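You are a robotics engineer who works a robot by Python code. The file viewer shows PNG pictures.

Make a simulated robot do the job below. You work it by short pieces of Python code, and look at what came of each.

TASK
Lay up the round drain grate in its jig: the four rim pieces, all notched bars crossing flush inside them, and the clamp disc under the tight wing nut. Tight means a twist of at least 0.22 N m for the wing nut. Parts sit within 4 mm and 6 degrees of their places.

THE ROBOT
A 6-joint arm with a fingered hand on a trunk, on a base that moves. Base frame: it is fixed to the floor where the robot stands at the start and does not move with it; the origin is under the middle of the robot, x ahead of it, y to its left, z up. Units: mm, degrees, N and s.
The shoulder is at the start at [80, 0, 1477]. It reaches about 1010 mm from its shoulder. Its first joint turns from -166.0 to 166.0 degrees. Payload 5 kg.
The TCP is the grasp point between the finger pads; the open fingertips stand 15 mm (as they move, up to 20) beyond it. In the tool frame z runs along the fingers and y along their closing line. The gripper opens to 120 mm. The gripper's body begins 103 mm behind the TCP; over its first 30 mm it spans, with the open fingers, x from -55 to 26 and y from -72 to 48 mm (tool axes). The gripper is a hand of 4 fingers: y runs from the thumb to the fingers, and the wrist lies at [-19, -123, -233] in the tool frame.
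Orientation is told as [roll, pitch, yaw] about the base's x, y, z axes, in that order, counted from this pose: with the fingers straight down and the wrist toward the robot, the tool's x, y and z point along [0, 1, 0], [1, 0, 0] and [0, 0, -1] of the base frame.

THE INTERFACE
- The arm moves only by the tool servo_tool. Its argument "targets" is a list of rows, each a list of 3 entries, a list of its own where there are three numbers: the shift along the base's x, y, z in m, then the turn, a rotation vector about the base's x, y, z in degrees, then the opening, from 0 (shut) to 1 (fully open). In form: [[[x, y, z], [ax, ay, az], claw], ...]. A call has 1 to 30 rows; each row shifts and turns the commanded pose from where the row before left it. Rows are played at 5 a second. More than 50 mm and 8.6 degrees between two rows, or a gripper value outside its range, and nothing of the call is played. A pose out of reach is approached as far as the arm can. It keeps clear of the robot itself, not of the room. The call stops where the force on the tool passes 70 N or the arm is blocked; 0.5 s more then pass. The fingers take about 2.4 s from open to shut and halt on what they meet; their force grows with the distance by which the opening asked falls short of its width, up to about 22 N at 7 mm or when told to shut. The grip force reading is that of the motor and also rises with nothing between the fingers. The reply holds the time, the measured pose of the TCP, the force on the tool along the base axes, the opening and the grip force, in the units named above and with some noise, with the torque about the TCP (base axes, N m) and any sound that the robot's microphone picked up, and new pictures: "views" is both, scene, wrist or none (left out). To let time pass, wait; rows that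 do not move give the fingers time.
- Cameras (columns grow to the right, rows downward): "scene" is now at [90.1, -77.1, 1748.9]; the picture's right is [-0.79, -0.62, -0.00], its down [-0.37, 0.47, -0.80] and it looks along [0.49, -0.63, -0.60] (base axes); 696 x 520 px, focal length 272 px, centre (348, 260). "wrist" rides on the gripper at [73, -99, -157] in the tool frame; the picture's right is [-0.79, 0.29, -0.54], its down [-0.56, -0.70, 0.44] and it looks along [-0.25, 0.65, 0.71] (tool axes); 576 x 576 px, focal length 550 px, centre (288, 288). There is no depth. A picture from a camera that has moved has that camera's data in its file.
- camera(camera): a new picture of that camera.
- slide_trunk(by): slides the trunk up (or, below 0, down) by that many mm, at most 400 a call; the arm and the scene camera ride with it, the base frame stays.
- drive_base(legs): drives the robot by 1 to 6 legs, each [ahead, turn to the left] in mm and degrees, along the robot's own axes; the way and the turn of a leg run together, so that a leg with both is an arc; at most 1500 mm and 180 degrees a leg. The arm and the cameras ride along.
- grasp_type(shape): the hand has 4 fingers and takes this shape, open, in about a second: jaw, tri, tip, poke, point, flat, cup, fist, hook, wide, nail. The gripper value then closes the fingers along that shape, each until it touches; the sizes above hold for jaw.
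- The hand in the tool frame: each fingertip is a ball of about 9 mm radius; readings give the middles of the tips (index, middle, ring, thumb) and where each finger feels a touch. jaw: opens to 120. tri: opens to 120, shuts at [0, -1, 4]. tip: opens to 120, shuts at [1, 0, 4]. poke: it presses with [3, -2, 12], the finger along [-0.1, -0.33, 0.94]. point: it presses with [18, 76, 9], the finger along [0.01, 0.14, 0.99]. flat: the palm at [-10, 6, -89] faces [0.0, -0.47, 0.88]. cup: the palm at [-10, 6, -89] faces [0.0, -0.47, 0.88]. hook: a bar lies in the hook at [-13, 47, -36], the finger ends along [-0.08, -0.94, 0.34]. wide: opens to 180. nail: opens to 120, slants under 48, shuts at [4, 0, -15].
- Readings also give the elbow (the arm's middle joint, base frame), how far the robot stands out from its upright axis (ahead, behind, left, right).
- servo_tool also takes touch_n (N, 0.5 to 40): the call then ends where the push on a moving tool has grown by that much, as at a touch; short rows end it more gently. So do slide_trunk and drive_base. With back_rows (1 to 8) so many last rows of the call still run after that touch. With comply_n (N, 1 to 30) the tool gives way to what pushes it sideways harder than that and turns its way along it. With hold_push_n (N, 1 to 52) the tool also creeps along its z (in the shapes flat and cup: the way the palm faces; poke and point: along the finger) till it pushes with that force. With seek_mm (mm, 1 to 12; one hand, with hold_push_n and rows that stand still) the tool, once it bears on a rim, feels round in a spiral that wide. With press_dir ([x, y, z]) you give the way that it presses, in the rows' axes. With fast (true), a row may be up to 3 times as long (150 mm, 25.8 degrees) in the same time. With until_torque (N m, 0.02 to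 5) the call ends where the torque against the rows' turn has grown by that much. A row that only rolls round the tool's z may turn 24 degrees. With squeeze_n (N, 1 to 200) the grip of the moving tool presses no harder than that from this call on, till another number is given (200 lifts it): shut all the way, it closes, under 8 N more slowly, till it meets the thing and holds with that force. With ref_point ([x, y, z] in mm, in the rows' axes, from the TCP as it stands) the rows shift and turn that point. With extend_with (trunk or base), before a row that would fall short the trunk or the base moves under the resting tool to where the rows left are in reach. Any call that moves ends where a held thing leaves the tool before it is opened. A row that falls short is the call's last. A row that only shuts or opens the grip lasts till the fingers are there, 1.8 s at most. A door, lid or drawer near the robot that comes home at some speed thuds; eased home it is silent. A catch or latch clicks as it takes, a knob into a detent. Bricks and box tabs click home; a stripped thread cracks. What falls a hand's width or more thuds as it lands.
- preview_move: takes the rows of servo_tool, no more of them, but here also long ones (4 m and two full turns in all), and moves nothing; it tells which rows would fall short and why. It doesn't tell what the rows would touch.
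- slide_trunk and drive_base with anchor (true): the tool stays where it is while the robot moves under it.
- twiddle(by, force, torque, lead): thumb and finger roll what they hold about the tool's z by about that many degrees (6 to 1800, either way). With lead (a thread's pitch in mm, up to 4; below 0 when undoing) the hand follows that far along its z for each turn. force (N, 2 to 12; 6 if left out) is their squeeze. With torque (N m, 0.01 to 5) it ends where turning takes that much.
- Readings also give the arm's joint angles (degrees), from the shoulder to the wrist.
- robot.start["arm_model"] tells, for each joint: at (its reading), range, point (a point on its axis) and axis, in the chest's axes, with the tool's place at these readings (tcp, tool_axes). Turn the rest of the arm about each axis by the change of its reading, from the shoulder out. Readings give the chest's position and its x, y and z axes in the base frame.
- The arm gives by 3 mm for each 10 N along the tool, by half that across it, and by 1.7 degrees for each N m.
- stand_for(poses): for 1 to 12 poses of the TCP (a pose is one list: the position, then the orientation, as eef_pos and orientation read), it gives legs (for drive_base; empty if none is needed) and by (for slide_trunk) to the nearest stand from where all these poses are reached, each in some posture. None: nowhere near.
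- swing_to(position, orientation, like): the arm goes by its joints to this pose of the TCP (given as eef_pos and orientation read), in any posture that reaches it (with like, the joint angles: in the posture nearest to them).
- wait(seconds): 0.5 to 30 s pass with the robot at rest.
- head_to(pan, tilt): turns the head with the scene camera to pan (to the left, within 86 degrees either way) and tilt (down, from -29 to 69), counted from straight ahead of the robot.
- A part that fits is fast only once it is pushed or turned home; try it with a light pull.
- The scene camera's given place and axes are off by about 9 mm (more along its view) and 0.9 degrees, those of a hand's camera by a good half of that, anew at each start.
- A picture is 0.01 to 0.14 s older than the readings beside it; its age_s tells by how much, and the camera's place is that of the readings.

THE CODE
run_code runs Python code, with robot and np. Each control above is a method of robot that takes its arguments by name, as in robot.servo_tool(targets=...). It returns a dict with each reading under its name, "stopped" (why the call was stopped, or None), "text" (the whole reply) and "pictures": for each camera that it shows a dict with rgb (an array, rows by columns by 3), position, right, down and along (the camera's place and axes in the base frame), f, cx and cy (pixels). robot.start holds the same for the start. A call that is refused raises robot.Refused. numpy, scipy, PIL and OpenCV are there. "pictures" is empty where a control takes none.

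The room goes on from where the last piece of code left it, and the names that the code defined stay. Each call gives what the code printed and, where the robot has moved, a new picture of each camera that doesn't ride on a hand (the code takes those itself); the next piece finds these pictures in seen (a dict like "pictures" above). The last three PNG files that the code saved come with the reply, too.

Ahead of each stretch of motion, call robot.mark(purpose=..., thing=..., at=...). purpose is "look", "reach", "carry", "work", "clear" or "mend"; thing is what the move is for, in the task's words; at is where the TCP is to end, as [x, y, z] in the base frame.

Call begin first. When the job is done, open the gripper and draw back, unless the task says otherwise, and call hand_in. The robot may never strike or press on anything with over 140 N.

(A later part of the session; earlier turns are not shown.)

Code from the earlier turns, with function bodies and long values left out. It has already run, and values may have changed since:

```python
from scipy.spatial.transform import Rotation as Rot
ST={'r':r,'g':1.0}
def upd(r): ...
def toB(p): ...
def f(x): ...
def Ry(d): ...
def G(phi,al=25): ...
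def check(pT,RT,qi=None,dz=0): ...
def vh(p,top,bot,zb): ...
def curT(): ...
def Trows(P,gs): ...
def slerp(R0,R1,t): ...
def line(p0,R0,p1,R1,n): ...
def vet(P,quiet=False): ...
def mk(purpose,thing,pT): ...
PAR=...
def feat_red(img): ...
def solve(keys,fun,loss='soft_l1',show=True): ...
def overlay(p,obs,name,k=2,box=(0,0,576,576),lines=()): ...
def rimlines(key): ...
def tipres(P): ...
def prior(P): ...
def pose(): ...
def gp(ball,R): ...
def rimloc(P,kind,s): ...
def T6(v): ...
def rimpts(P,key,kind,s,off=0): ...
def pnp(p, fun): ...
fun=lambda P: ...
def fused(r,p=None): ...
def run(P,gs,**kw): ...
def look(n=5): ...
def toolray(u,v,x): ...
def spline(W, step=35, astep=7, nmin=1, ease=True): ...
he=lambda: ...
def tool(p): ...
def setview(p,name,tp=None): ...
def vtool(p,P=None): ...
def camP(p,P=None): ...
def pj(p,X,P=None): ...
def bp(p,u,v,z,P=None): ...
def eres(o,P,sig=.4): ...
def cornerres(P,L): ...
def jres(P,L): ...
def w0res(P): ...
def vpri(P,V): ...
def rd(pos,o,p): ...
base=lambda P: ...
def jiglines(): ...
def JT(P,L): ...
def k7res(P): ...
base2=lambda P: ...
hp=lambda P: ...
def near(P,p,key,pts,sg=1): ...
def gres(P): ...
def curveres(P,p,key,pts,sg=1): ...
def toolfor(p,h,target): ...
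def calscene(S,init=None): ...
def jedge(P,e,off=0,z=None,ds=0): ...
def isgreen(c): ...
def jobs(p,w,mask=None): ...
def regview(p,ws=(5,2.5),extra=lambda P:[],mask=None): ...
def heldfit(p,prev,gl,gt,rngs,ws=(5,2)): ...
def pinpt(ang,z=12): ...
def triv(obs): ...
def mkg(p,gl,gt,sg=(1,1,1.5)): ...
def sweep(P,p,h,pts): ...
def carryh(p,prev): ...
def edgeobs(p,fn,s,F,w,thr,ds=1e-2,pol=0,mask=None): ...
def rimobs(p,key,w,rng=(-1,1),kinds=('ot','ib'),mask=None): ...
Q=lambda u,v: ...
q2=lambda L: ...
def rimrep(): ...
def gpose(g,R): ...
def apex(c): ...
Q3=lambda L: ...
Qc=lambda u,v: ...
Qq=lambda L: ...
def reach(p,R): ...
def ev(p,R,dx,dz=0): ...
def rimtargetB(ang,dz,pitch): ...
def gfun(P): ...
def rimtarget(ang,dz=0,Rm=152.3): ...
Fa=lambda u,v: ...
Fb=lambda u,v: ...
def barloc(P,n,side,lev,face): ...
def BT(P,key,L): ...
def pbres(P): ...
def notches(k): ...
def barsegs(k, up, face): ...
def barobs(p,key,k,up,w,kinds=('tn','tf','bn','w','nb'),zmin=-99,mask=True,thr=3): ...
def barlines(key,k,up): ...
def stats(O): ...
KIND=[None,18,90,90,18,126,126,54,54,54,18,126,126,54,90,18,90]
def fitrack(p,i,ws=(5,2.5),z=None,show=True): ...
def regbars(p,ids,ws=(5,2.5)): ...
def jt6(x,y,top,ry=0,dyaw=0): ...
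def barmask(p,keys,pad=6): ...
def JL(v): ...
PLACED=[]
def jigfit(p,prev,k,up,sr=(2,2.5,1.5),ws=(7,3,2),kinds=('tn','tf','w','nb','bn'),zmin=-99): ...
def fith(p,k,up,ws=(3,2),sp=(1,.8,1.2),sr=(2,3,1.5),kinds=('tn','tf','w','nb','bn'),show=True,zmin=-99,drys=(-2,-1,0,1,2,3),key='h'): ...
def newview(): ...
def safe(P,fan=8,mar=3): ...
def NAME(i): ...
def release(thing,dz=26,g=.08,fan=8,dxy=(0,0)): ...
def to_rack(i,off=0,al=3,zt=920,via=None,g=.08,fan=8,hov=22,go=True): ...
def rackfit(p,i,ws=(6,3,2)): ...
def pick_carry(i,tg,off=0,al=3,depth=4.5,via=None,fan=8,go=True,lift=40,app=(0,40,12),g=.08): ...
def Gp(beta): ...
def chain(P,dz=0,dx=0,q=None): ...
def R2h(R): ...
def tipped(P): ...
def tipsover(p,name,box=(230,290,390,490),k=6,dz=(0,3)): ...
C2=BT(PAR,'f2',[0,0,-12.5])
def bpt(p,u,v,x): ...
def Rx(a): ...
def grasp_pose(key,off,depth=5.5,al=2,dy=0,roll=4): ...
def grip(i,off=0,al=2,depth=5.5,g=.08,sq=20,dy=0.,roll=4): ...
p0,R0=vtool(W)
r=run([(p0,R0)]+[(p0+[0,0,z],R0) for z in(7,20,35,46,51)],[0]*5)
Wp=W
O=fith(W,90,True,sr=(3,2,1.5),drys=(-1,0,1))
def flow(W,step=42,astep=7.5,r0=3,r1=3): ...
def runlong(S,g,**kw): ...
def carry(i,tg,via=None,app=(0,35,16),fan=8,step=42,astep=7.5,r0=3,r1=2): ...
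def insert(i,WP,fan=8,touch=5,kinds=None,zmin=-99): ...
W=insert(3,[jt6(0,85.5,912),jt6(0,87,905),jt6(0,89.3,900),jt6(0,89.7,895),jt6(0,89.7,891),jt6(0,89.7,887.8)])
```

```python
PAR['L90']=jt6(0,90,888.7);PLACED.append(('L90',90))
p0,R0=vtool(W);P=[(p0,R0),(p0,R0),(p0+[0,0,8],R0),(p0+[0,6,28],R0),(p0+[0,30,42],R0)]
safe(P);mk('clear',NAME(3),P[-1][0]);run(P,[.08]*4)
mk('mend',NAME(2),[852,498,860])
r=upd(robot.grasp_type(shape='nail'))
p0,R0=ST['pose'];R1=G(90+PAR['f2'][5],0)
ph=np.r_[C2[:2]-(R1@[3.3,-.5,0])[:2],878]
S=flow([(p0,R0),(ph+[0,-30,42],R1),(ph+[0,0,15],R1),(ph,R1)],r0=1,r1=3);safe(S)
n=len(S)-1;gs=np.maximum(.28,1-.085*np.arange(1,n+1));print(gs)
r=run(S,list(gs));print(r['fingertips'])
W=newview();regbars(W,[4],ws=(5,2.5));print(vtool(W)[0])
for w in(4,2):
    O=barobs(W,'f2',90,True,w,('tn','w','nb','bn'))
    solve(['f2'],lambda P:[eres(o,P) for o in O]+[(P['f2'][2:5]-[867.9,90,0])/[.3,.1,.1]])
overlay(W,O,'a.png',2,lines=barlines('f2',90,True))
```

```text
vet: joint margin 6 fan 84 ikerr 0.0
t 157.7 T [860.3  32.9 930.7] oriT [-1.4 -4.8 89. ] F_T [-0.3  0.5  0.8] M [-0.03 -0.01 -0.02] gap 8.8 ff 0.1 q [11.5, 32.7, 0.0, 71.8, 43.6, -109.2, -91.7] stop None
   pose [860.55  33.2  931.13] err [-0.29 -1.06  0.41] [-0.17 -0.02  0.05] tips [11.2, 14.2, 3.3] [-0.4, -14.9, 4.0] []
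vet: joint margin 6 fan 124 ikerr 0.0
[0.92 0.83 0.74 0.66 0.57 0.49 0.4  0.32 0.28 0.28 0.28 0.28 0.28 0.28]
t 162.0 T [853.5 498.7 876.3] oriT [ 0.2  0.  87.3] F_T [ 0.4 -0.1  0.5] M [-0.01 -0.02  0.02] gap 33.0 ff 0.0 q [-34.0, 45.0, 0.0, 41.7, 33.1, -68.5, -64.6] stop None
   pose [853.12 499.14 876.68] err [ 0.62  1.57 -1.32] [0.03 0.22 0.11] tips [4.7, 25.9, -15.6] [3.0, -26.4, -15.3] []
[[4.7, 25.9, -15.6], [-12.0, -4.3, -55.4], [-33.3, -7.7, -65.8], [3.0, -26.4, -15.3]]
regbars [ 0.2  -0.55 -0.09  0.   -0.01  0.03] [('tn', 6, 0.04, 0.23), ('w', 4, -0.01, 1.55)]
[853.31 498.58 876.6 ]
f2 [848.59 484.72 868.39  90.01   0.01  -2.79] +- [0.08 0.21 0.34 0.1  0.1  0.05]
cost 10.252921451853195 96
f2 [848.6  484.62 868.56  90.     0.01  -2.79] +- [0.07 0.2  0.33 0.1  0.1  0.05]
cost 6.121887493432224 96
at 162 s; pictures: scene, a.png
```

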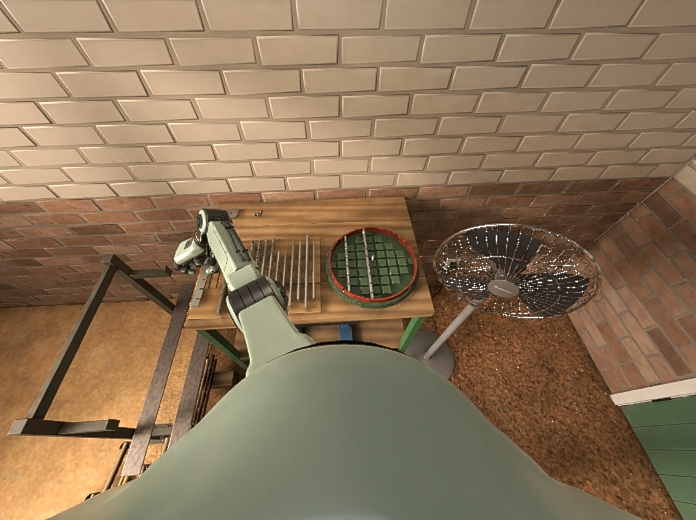

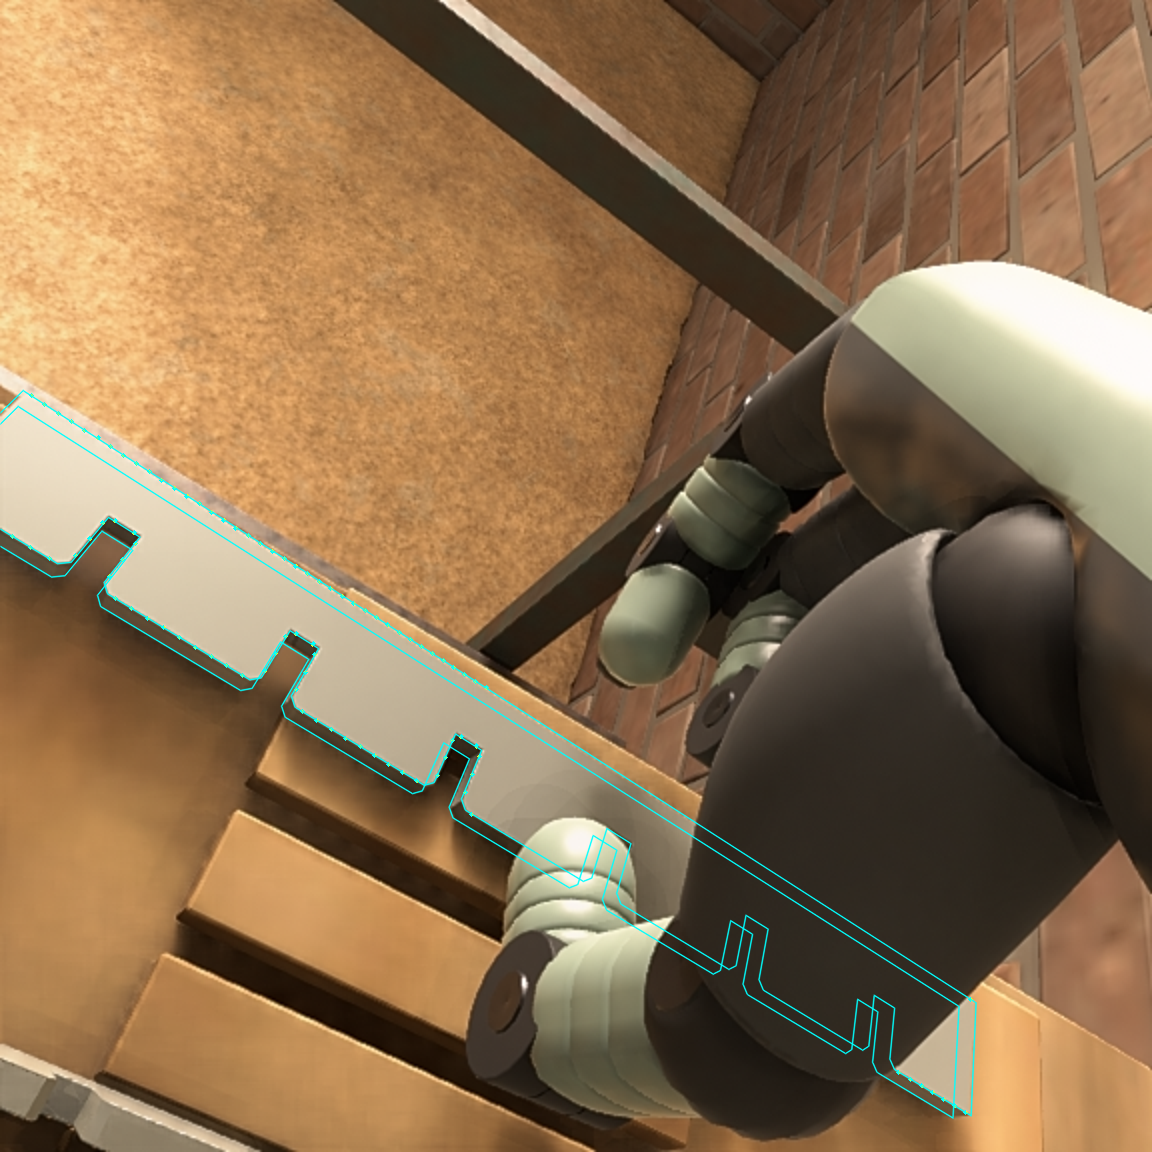

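```python
p0,R0=vtool(W);C2=BT(PAR,'f2',[0,0,-12.5])
pg=np.r_[C2[:2]-(R0@[3.85,-.25,0])[:2],0]
P=[(p0,R0)]+[(pg+[0,0,z],R0) for z in(870,865,862,860,858,856)];safe(P)
r=run(P,[.28]*6,touch_n=3);print(r['fingertips'])
W=newview();regbars(W,[4],ws=(5,2.5));print(vtool(W)[0])
overlay(W,[],'a.png',2,lines=barlines('f2',90,True))
```

```text
vet: joint margin 34 fan 456 ikerr 0.0
t 163.8 T [854.1 497.6 861.7] oriT [ 0.1 -0.1 87.3] F_T [0.6 0.8 0.5] M [ 0.02  0.03 -0.02] gap 34.1 ff 0.1 q [-33.9, 45.7, 0.0, 37.7, 33.9, -65.6, -66.8] stop stopped in row 6: the force on the tool changed by as much as was asked; the commanded pose now lies on the row's line, as far along as the tool got
   pose [853.76 497.65 861.39] err [0.7  0.47 5.39] [ 0.03 -0.14 -0.07] tips [2.0, 25.5, -15.2] [3.0, -26.4, -15.3] ['touch: [[-0.1, 21.3, -5.8], -, -, -]', "stopped in row 6: the force on the tool changed by as much as was asked; the commanded pose now lies on the row's line, as far along as the tool got"]
[[2.0, 25.5, -15.2], [-12.0, -4.3, -55.4], [-33.3, -7.7, -65.8], [3.0, -26.4, -15.3]]
regbars [-0.1  -0.38 -0.24  0.01 -0.01  0.04] [('tn', 10, -0.15, 0.19), ('tf', 3, 2.17, 0.14), ('w', 3, 0.05, 1.43)]
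[853.67 497.27 861.15]
at 164 s; pictures: scene, a.png
```

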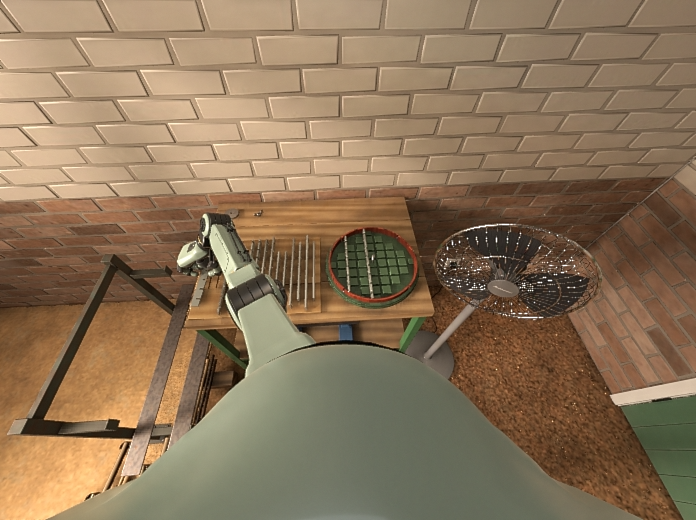

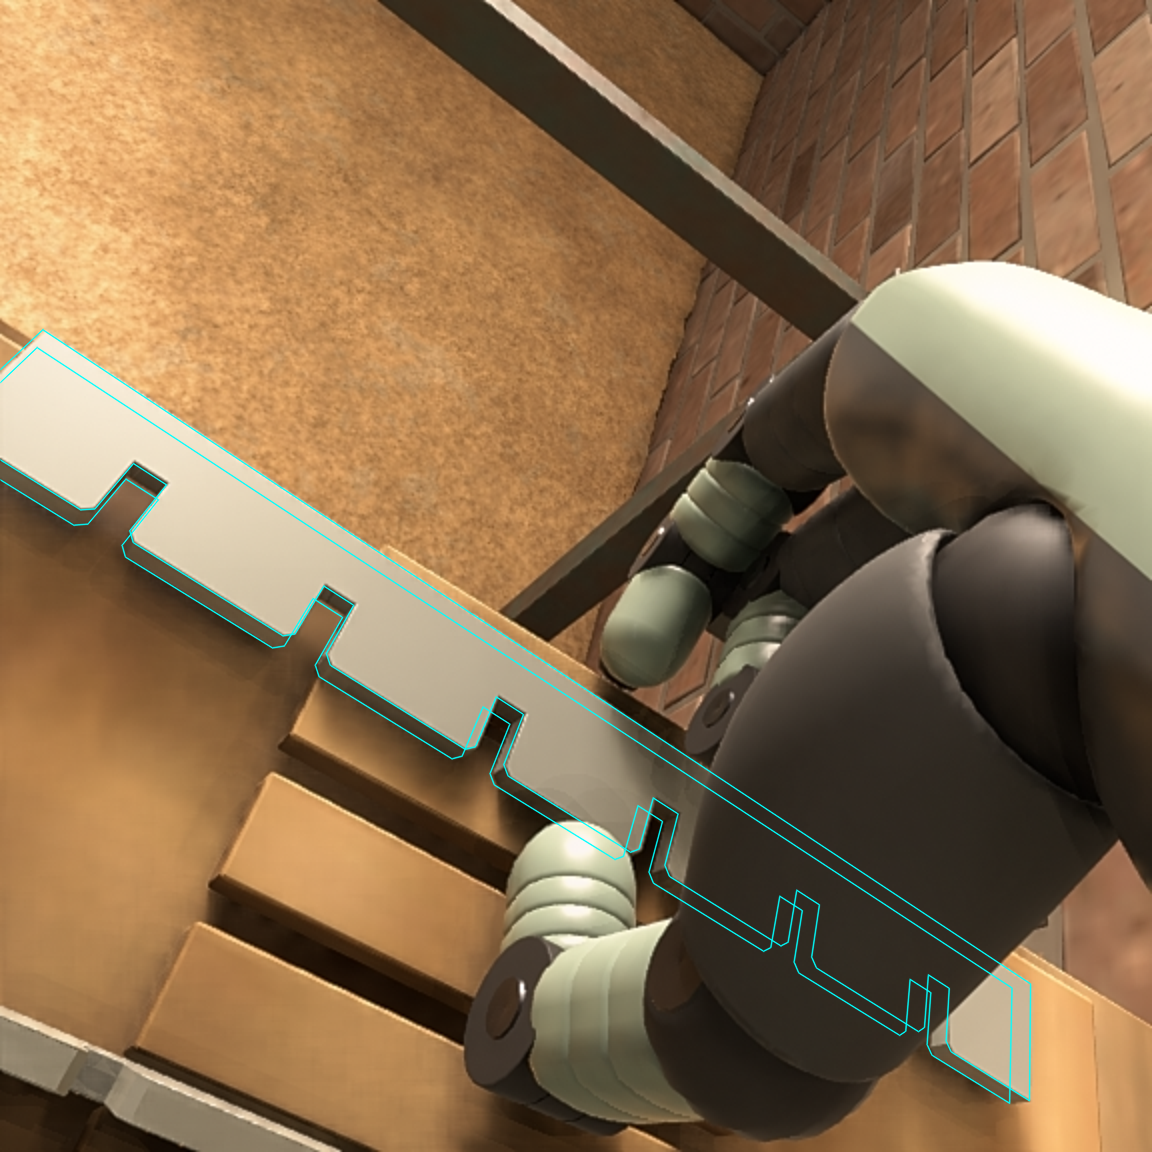

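```python
p0,R0=ST['pose']
r=run([(p0,R0)]*6,[0]*5,squeeze_n=8,hold_push_n=3);print(r['fingertips'])
W=newview();regbars(W,[4],ws=(5,2.5));print(vtool(W)[0])
overlay(W,[],'a.png',2,lines=barlines('f2',90,True))
```

```text
t 166.1 T [853.6 499.3 859.1] oriT [ 0.1 -0.1 87.3] F_T [1.5 5.1 1.4] M [-0.03 -0.    0.01] gap 28.9 ff 7.9 q [-33.9, 46.1, 0.0, 36.8, 34.1, -65.1, -67.1] stop None
   pose [853.96 499.33 859.71] err [ 0.2   1.68 -1.68] [ 0.05 -0.02 -0.  ] tips [3.9, 24.3, -14.8] [3.3, -17.9, -17.4] ['mean force: [1.85, 0.48, 1.93]', 'touch: [[-2.3, 19.3, -6.8], -, -, [3.4, -10.1, -12.0]]']
[[3.9, 24.3, -14.8], [-11.5, -3.8, -65.9], [-33.0, -7.9, -73.2], [3.3, -17.9, -17.4]]
regbars [ 0.22 -0.43 -0.08  0.01 -0.    0.04] [('tn', 7, -0.06, 0.21), ('tf', 1, 2.3, 0.0), ('w', 3, -0.0, 1.26)]
[854.16 498.93 859.64]
at 166 s; pictures: scene, a.png
```

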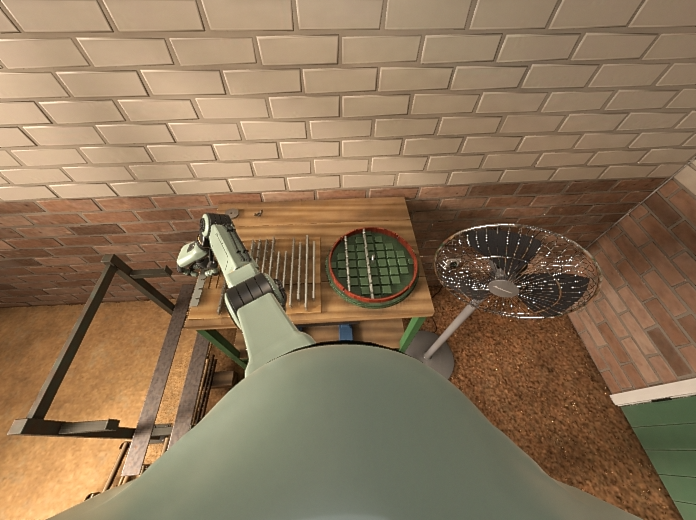

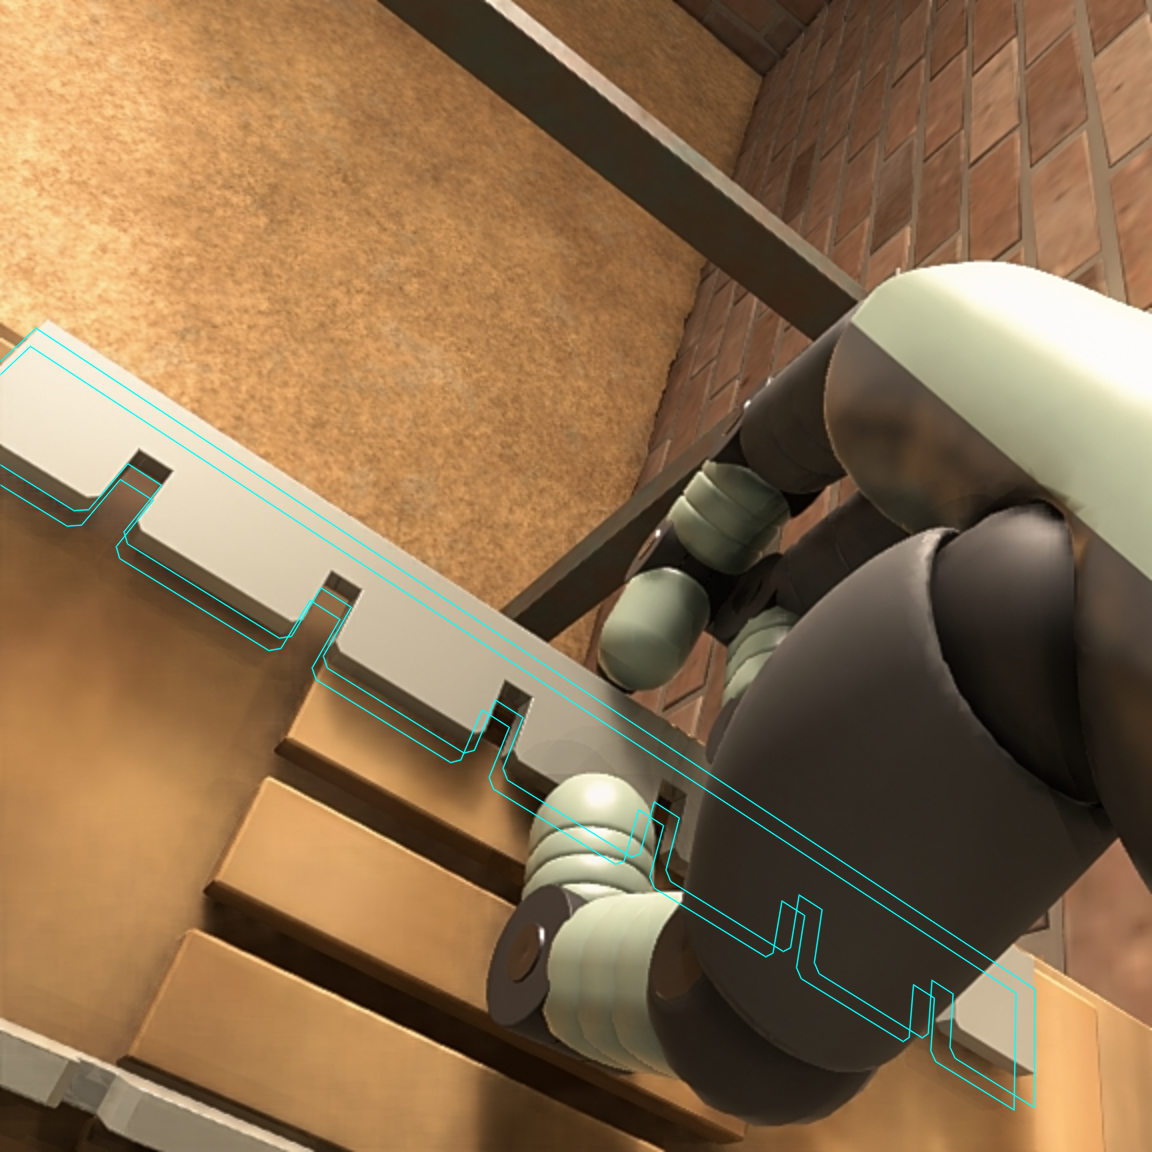

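```python
p0,R0=ST['pose'];th=p0+R0@[3.3,-17.9,-17.4]
def rotabout(p,R,D,c): return c+D@(p-c),D@R
a=rotabout(p0,R0,Rx(2.5),th);b=rotabout(p0,R0,Rx(4.3),th)
r=run([(p0,R0),a,(b[0]+[0,0,-.3],b[1]),(b[0]+[0,0,-.3],b[1]),(b[0]+[0,0,-.3],b[1])],[0]*4);print(r['fingertips'])
W=newview();print(vtool(W)[0])
overlay(W,[],'a.png',2,lines=barlines('f2',90,True))
```

```text
t 168.9 T [854.8 500.5 859.3] oriT [ 0.1  0.  87.3] F_T [0.9 3.8 0.2] M [-0.08  0.02  0.01] gap 25.8 ff 8.4 q [-34.1, 46.5, 0.0, 36.0, 34.0, -64.8, -67.2] stop stopped in row 2: the held thing left the tool; the commanded pose is now the measured one
   pose [854.43 500.36 859.6 ] err [ 0.47 -0.22 -1.2 ] [-4.43  0.03  0.04] tips [4.6, 22.4, -15.3] [4.8, -17.9, -18.2] ['touch: [[-2.0, 16.8, -8.8], -, -, [2.7, -10.0, -11.5]]', 'stopped in row 2: the held thing left the tool; the commanded pose is now the measured one']
[[4.6, 22.4, -15.3], [-12.2, -2.5, -68.6], [-33.0, -5.0, -78.1], [4.8, -17.9, -18.2]]
[854.43 500.36 859.6 ]
at 169 s; pictures: scene, a.png
```

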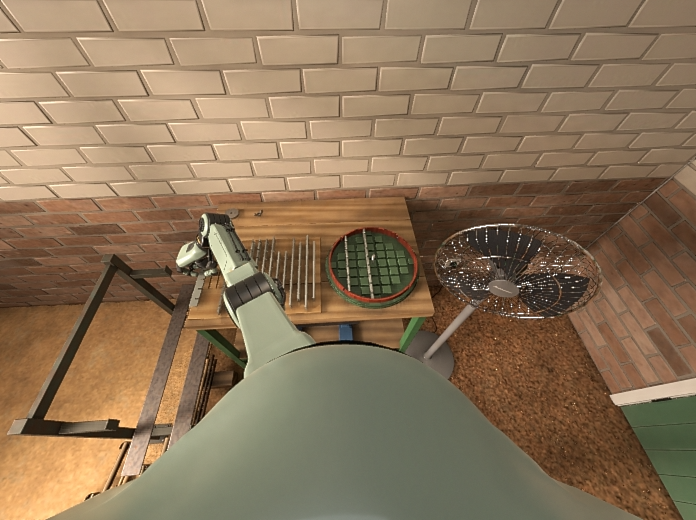

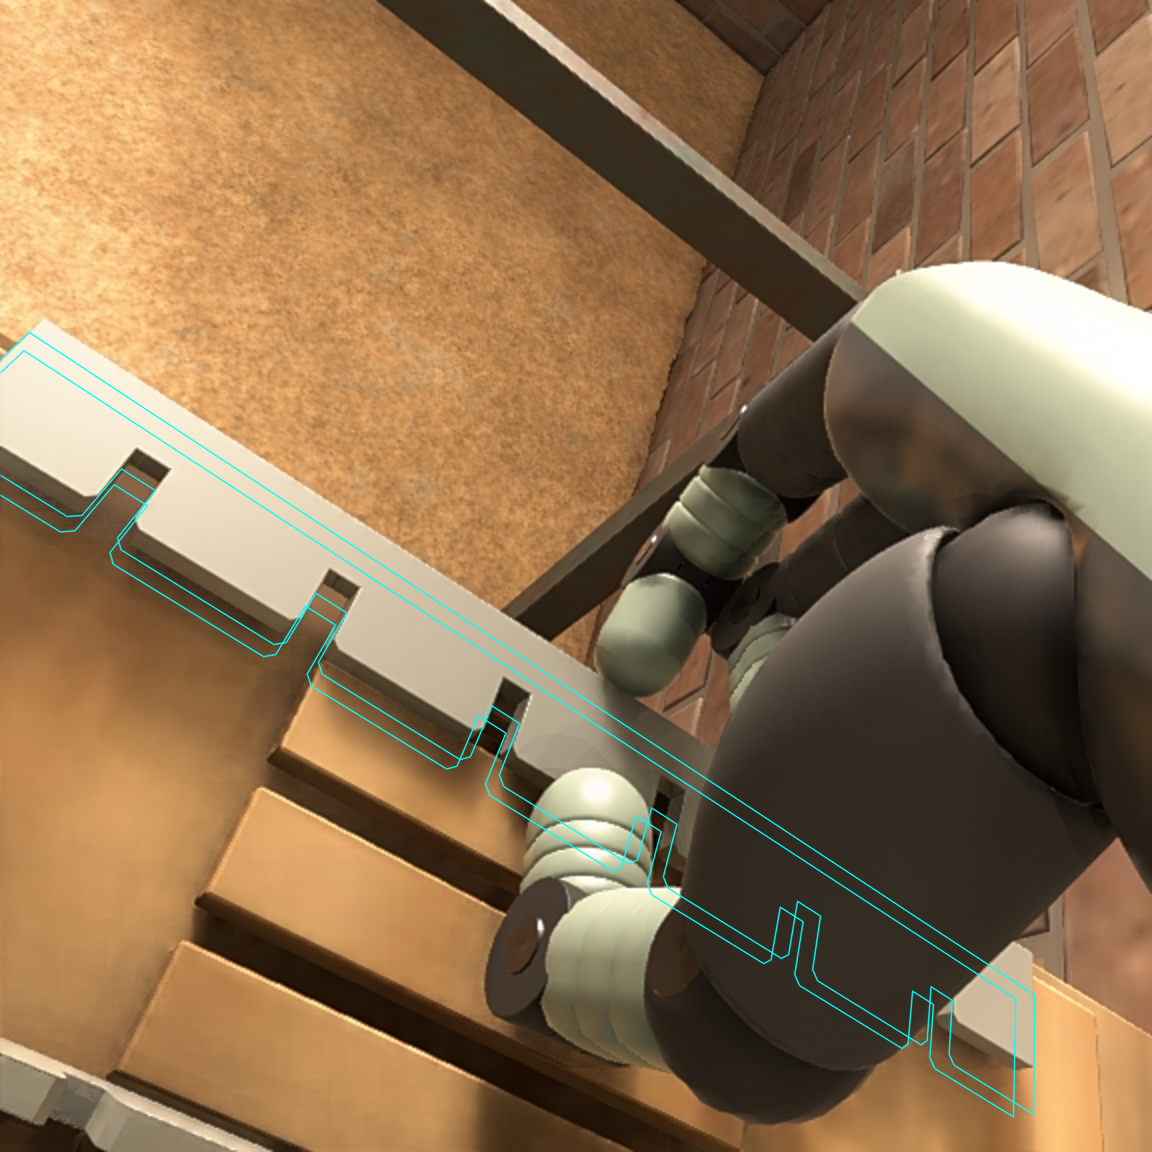

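```python
p0,R0=ST['pose']
r=run([(p0,R0)]+[(p0+[0,0,z],R0) for z in(1,2.5,4.5,7)],[0]*4,squeeze_n=10);print(r['fingertips'])
W=newview();print(vtool(W)[0])
overlay(W,[],'a.png',2,lines=barlines('f2',90,True))
```

```text
t 170.2 T [854.2 498.4 866.4] oriT [ 0.1 -0.1 87.3] F_T [-0.   0.5 -2.3] M [-0.01  0.04 -0.02] gap 22.8 ff 10.0 q [-34.0, 45.7, 0.0, 38.7, 33.6, -66.3, -66.1] stop None
   pose [854.   499.15 866.43] err [-0.43 -1.21 -0.17] [ 0.09 -0.03 -0.05] tips [3.5, 21.7, -14.3] [3.7, -18.4, -16.6] ['touch: [[-1.1, 13.5, -7.5], -, -, [-1.1, -10.9, -7.1]]']
[[3.5, 21.7, -14.3], [-12.2, -2.5, -68.6], [-33.0, -5.0, -78.1], [3.7, -18.4, -16.6]]
[854.   499.15 866.43]
at 170 s; pictures: scene, a.png
```

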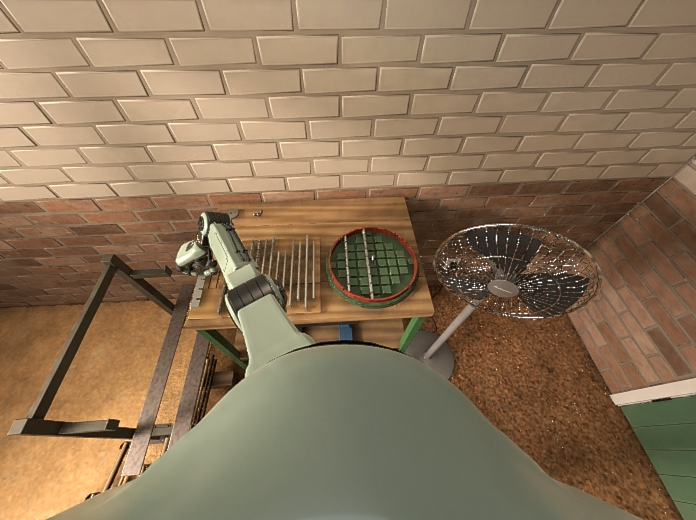

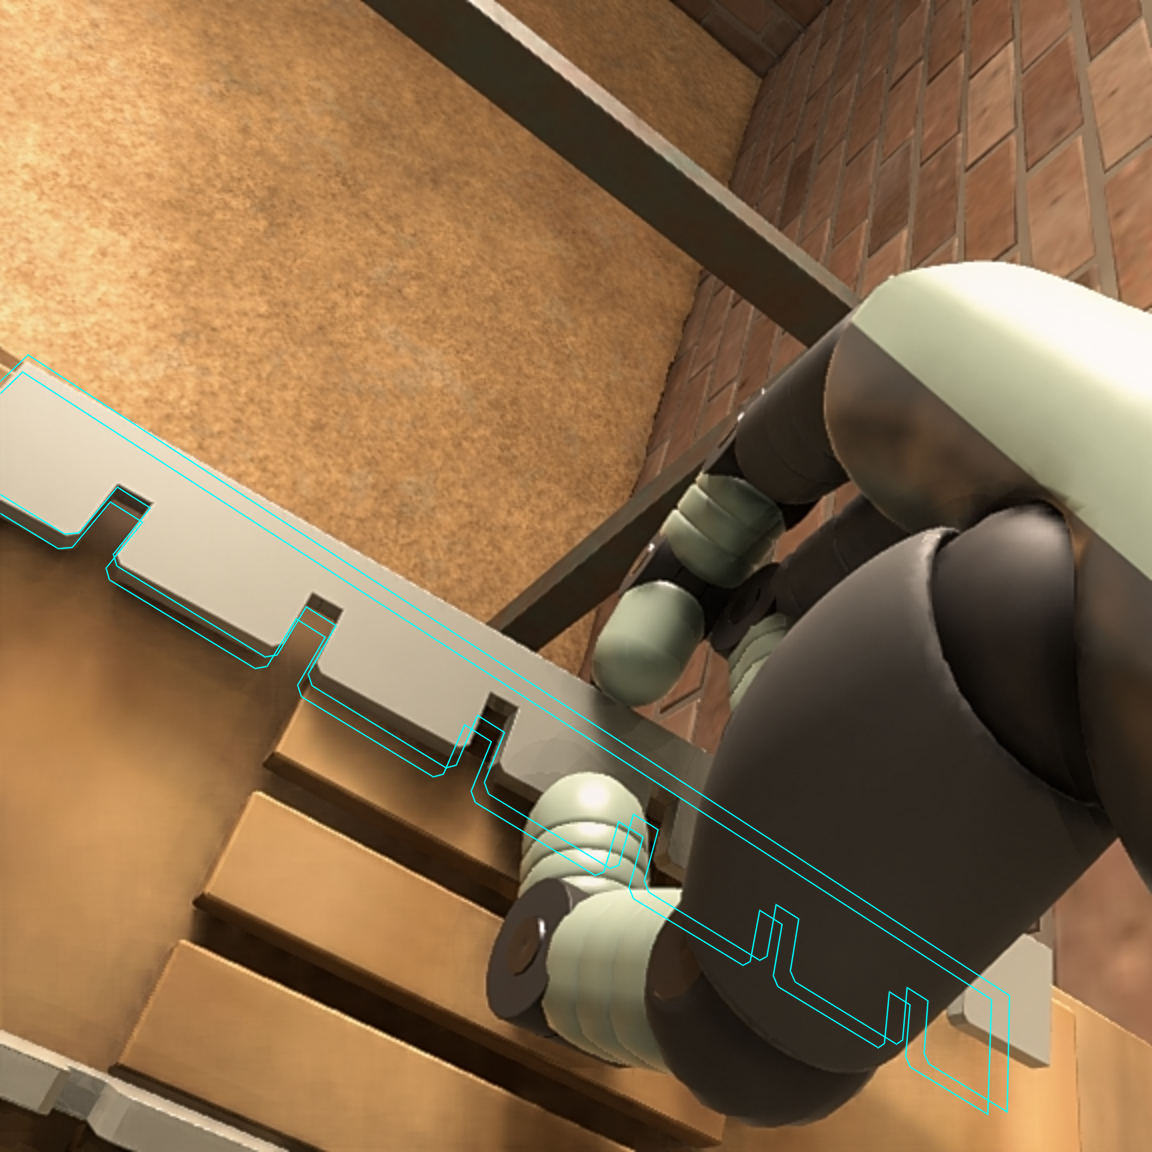

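```python
def flatfit(W,ws=(4,2.5,2),pts=None,uv=None,show=True,sr=5):
    if pts is not None:
        solve(['f2'],lambda P:[(pj(W,BT(P,'f2',pts),P)-uv)/.7,(P['f2'][3]-90)/sr],show=False)
    for w in ws:
        O=barobs(W,'f2',90,True,w,('tn','w','nb','bn','e'))
        solve(['f2'],lambda P:[eres(o,P) for o in O]+[(P['f2'][3]-90)/sr],show=False)
    Rb,tb=T6(PAR['f2']);t,R=vtool(W)
    print(stats(O));print('centre',BT(PAR,'f2',[0,0,-12.5]),'in tool',R.T@(BT(PAR,'f2',[0,0,-12.5])-t),'yaw %.1f tilt(+x up) %.1f roll(teeth up) %.1f'%(np.degrees(np.arctan2(Rb[1,0],Rb[0,0])),np.degrees(np.arcsin(Rb[2,0])),np.degrees(np.arcsin(Rb[2,2]))))
    return O
pts=np.array([[-93,2.45,-12.5],[-87,2.45,-12.5],[-57,2.45,-12.5],[-51,2.45,-12.5],[-21,2.45,-12.5],[-15,2.45,-12.5],[117,2.45,-25],[117,2.45,0]])
uv=np.array([[118,484],[152,503],[312,591],[343,609],[493,692],[519,707],[1050,948],[1051,1056]])/2
O=flatfit(W,pts=pts,uv=uv);overlay(W,O,'a.png',2,lines=barlines('f2',90,True))
```

```text
[('tn', 28, -0.05, 0.07), ('w', 15, -0.11, 0.43), ('nb', 4, 0.72, 0.04), ('bn', 42, -0.06, 0.11), ('e', 9, 0.02, 0.22)]
centre [849.03 501.33 872.88] in tool [ 5.07  1.95 -6.44] yaw -1.0 tilt(+x up) 3.6 roll(teeth up) -2.5
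at 170 s; pictures: a.png
```

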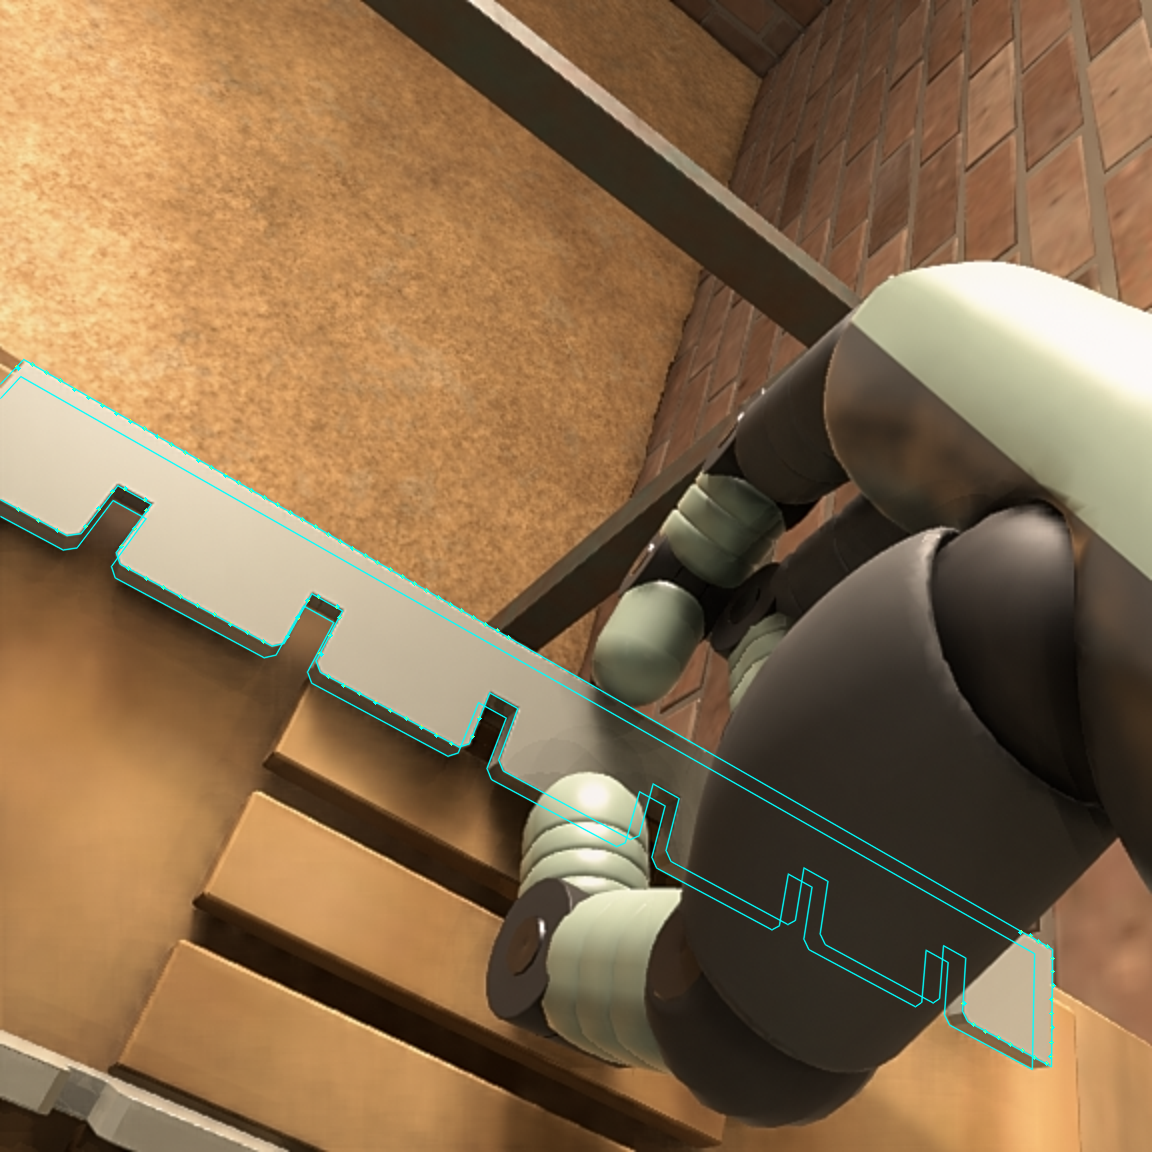

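```python
p0,R0=ST['pose']
P=[(p0,R0),(p0+[0,-3,-1],R0),(p0+[0,-5,-3.5],R0),(p0+[0,-5,-5.3],R0),(p0+[0,-5,-5.3],R0),(p0+[-3,-4,-4],R0),(p0+[-6.5,-3.5,-4],R0)]
r=run(P,[0,0,0,.27,.27,.27]);print(r['fingertips'])
W=newview();print(vtool(W)[0])
PAR['f2']=np.array([849,484,868.3,90,0,-1.5])
overlay(W,[],'a.png',2,lines=barlines('f2',90,True))
```

```text
t 172.6 T [847.8 494.9 862.9] oriT [ 0.   0.  87.3] F_T [ 0.  -0.6 -0.4] M [ 0.01 -0.01  0.  ] gap 32.4 ff 0.0 q [-34.0, 43.6, 0.0, 42.2, 33.3, -67.5, -65.3] stop None
   pose [847.51 495.22 863.16] err [ 0.01 -0.43  0.73] [-0.01 -0.01  0.03] tips [3.0, 25.8, -14.4] [3.4, -24.9, -17.0] []
[[3.0, 25.8, -14.4], [-12.2, -3.6, -57.3], [-33.3, -8.3, -66.8], [3.4, -24.9, -17.0]]
[847.51 495.22 863.16]
at 173 s; pictures: scene, a.png
```

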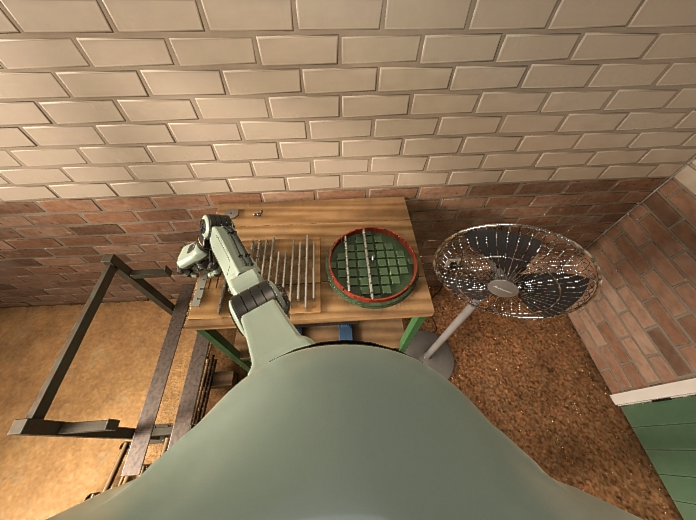

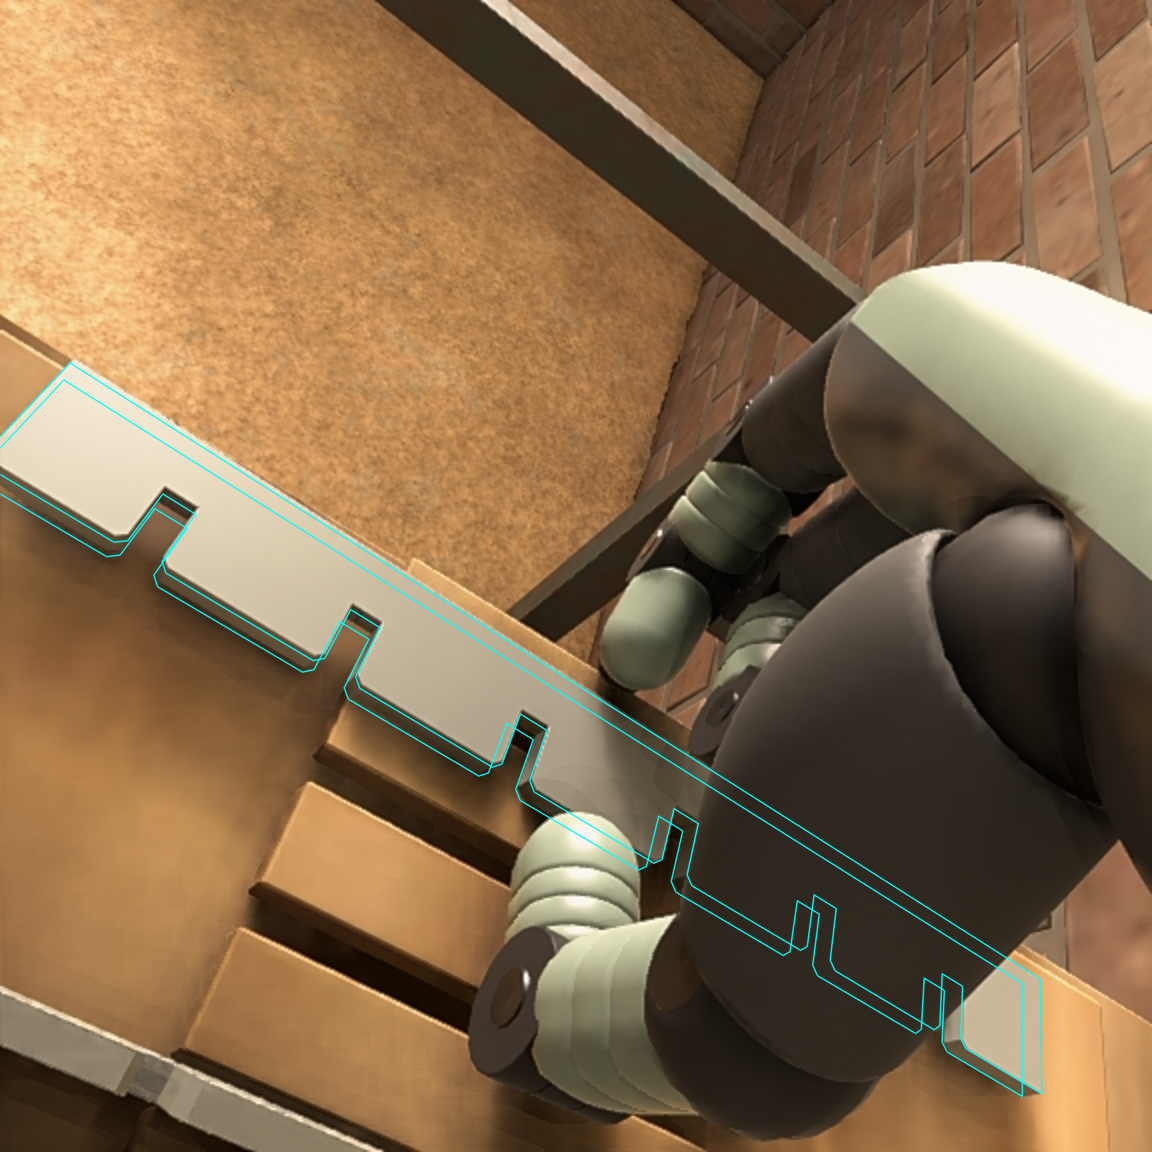

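```python
O=flatfit(W,ws=(5,3,2),sr=.2)
C2=BT(PAR,'f2',[0,0,-12.5]);p0,R0=vtool(W)
pg=np.r_[C2[:2]-(R0@[-1.7,1.2,0])[:2],861.2];print(pg-p0)
r=run([(p0,R0),(pg,R0),(pg,R0),(pg,R0),(pg,R0)],[.27,.27,0,0],squeeze_n=10);print(r['fingertips'])
if r['stopped'] is None and r['finger_gap']>20:
    p0,R0=ST['pose']
    r=run([(p0,R0)]+[(p0+[0,0,z],R0) for z in(1.5,4,7,10)],[0]*4);print(r['fingertips'])
W=newview();PAR['f2'][2]+=vtool(W)[0][2]-862
O=flatfit(W,ws=(8,5,3,2));overlay(W,O,'a.png',2,lines=barlines('f2',90,True))
```

```text
[('tn', 31, -0.12, 0.06), ('w', 14, 0.1, 0.75), ('nb', 4, 0.71, 0.05), ('bn', 40, 0.04, 0.16), ('e', 14, -0.12, 0.36)]
centre [849.17 497.18 868.24] in tool [-1.57  2.05 -5.08] yaw -1.9 tilt(+x up) 0.2 roll(teeth up) 0.0
[-0.09  0.85 -1.96]
t 174.8 T [848.  496.5 862.8] oriT [ 0.1  0.  87.3] F_T [ 0.6 -0.   2.6] M [-0.04  0.05 -0.01] gap 19.1 ff 9.7 q [-34.0, 44.0, 0.0, 41.2, 33.4, -67.0, -65.6] stop None
   pose [847.89 496.43 862.38] err [0.47 0.36 1.18] [-0.    0.01 -0.02] tips [5.0, 18.2, -15.4] [3.9, -21.5, -17.9] ['mean force: [0.42, 0.15, 2.15]', 'touch: [[0.7, 12.4, -8.5], -, -, [-0.4, -12.7, -8.9]]']
[[5.0, 18.2, -15.4], [-10.8, -4.2, -64.9], [-32.3, -7.7, -72.9], [3.9, -21.5, -17.9]]
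[('tn', 30, -0.08, 0.06), ('w', 16, 0.09, 1.02), ('nb', 4, 0.69, 0.07), ('bn', 40, -0.02, 0.11), ('e', 13, -0.09, 0.26)]
centre [849.09 496.2  868.76] in tool [-1.2  -0.16 -6.37] yaw -1.5 tilt(+x up) 0.2 roll(teeth up) -0.3
at 175 s; pictures: scene, a.png
```

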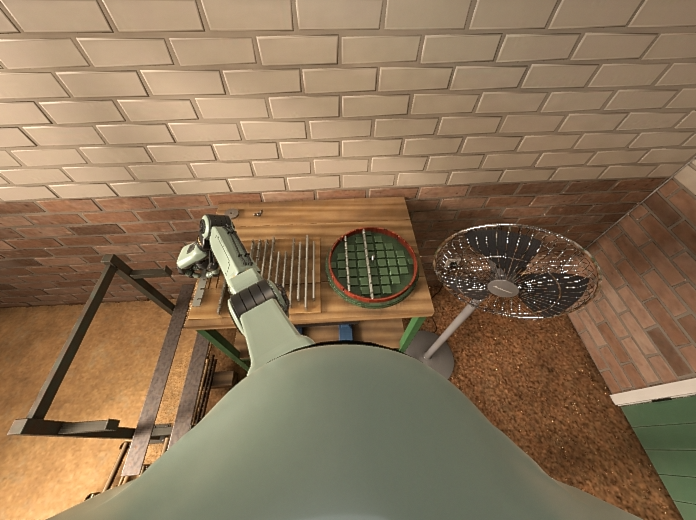

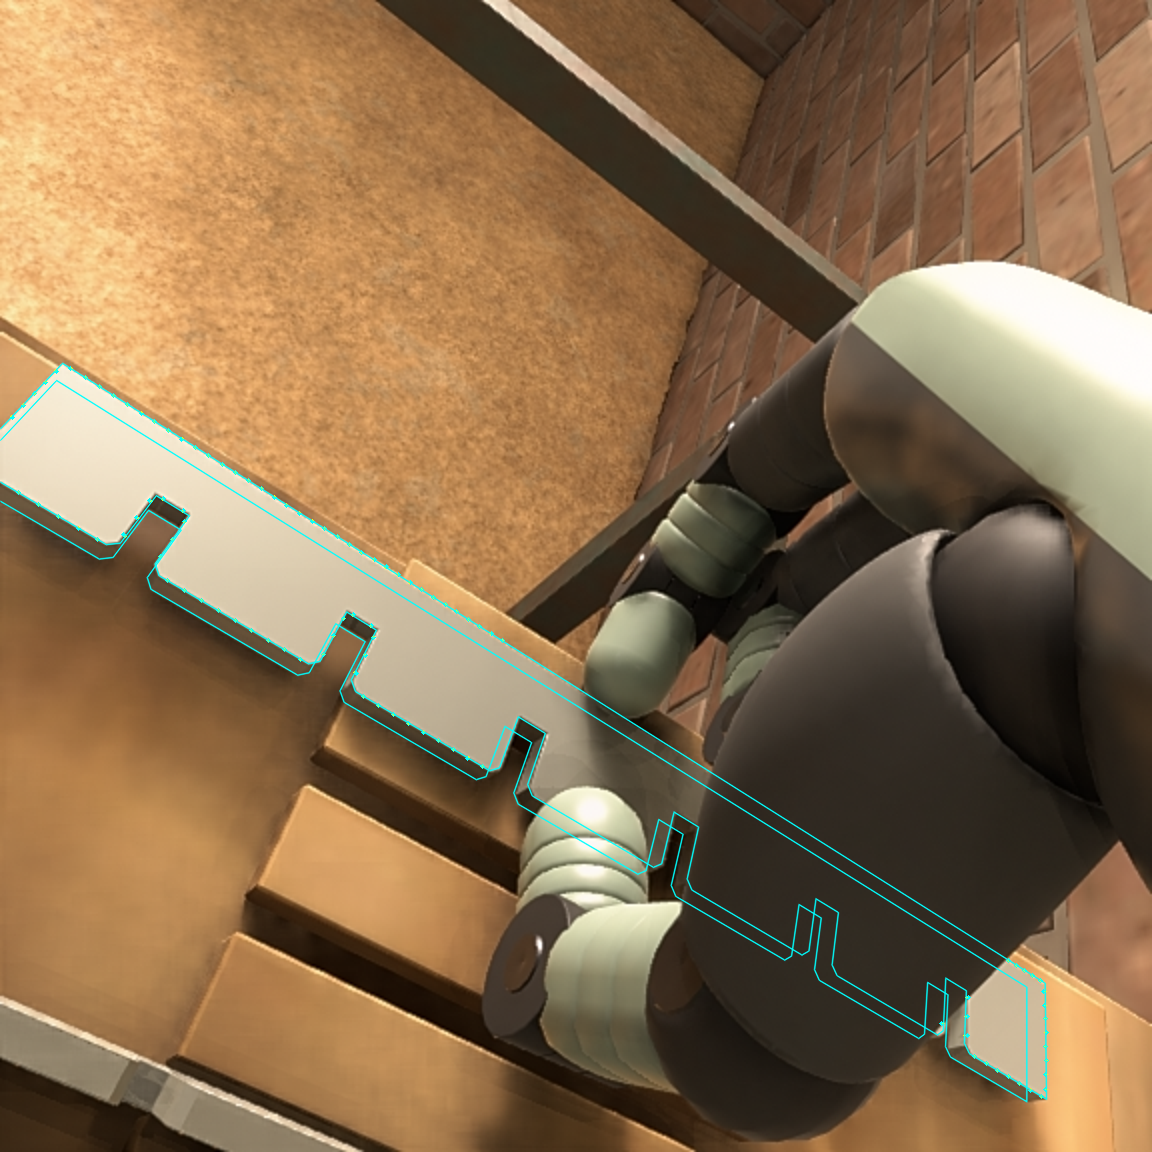

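```python
p0,R0=ST['pose']
r=run([(p0,R0)]+[(p0+[0,0,z],R0) for z in(2,5,9,13)],[0]*4);print(r['fingertips'])
W=newview();PAR['f2'][2]+=vtool(W)[0][2]-862.4
O=flatfit(W,ws=(8,5,3,2));overlay(W,O,'a.png',2,lines=barlines('f2',90,True))
```

```text
t 176.1 T [847.9 496.9 873.1] oriT [ 0.1  0.  87.3] F_T [-0.2  0.5 -1.8] M [-0.02  0.01 -0.01] gap 17.4 ff 9.9 q [-34.1, 43.3, 0.0, 44.5, 32.8, -69.2, -64.0] stop None
   pose [847.47 496.6  873.37] err [-0.42  0.17 -2.01] [-0.03  0.03  0.02] tips [4.2, 16.7, -14.7] [2.2, -20.7, -16.0] ['touch: [[-0.9, 11.5, -7.0], -, -, [-2.0, -13.9, -7.0]]']
[[4.2, 16.7, -14.7], [-11.6, -2.8, -69.0], [-33.0, -6.0, -77.5], [2.2, -20.7, -16.0]]
[('tn', 7, 0.1, 1.03), ('w', 3, -0.05, 0.5), ('nb', 2, 0.66, 0.32), ('bn', 33, -0.14, 0.98), ('e', 5, 0.12, 0.65)]
centre [847.97 495.66 881.14] in tool [-0.54 -0.92 -7.77] yaw -2.6 tilt(+x up) -0.8 roll(teeth up) 25.9
at 176 s; pictures: scene, a.png
```

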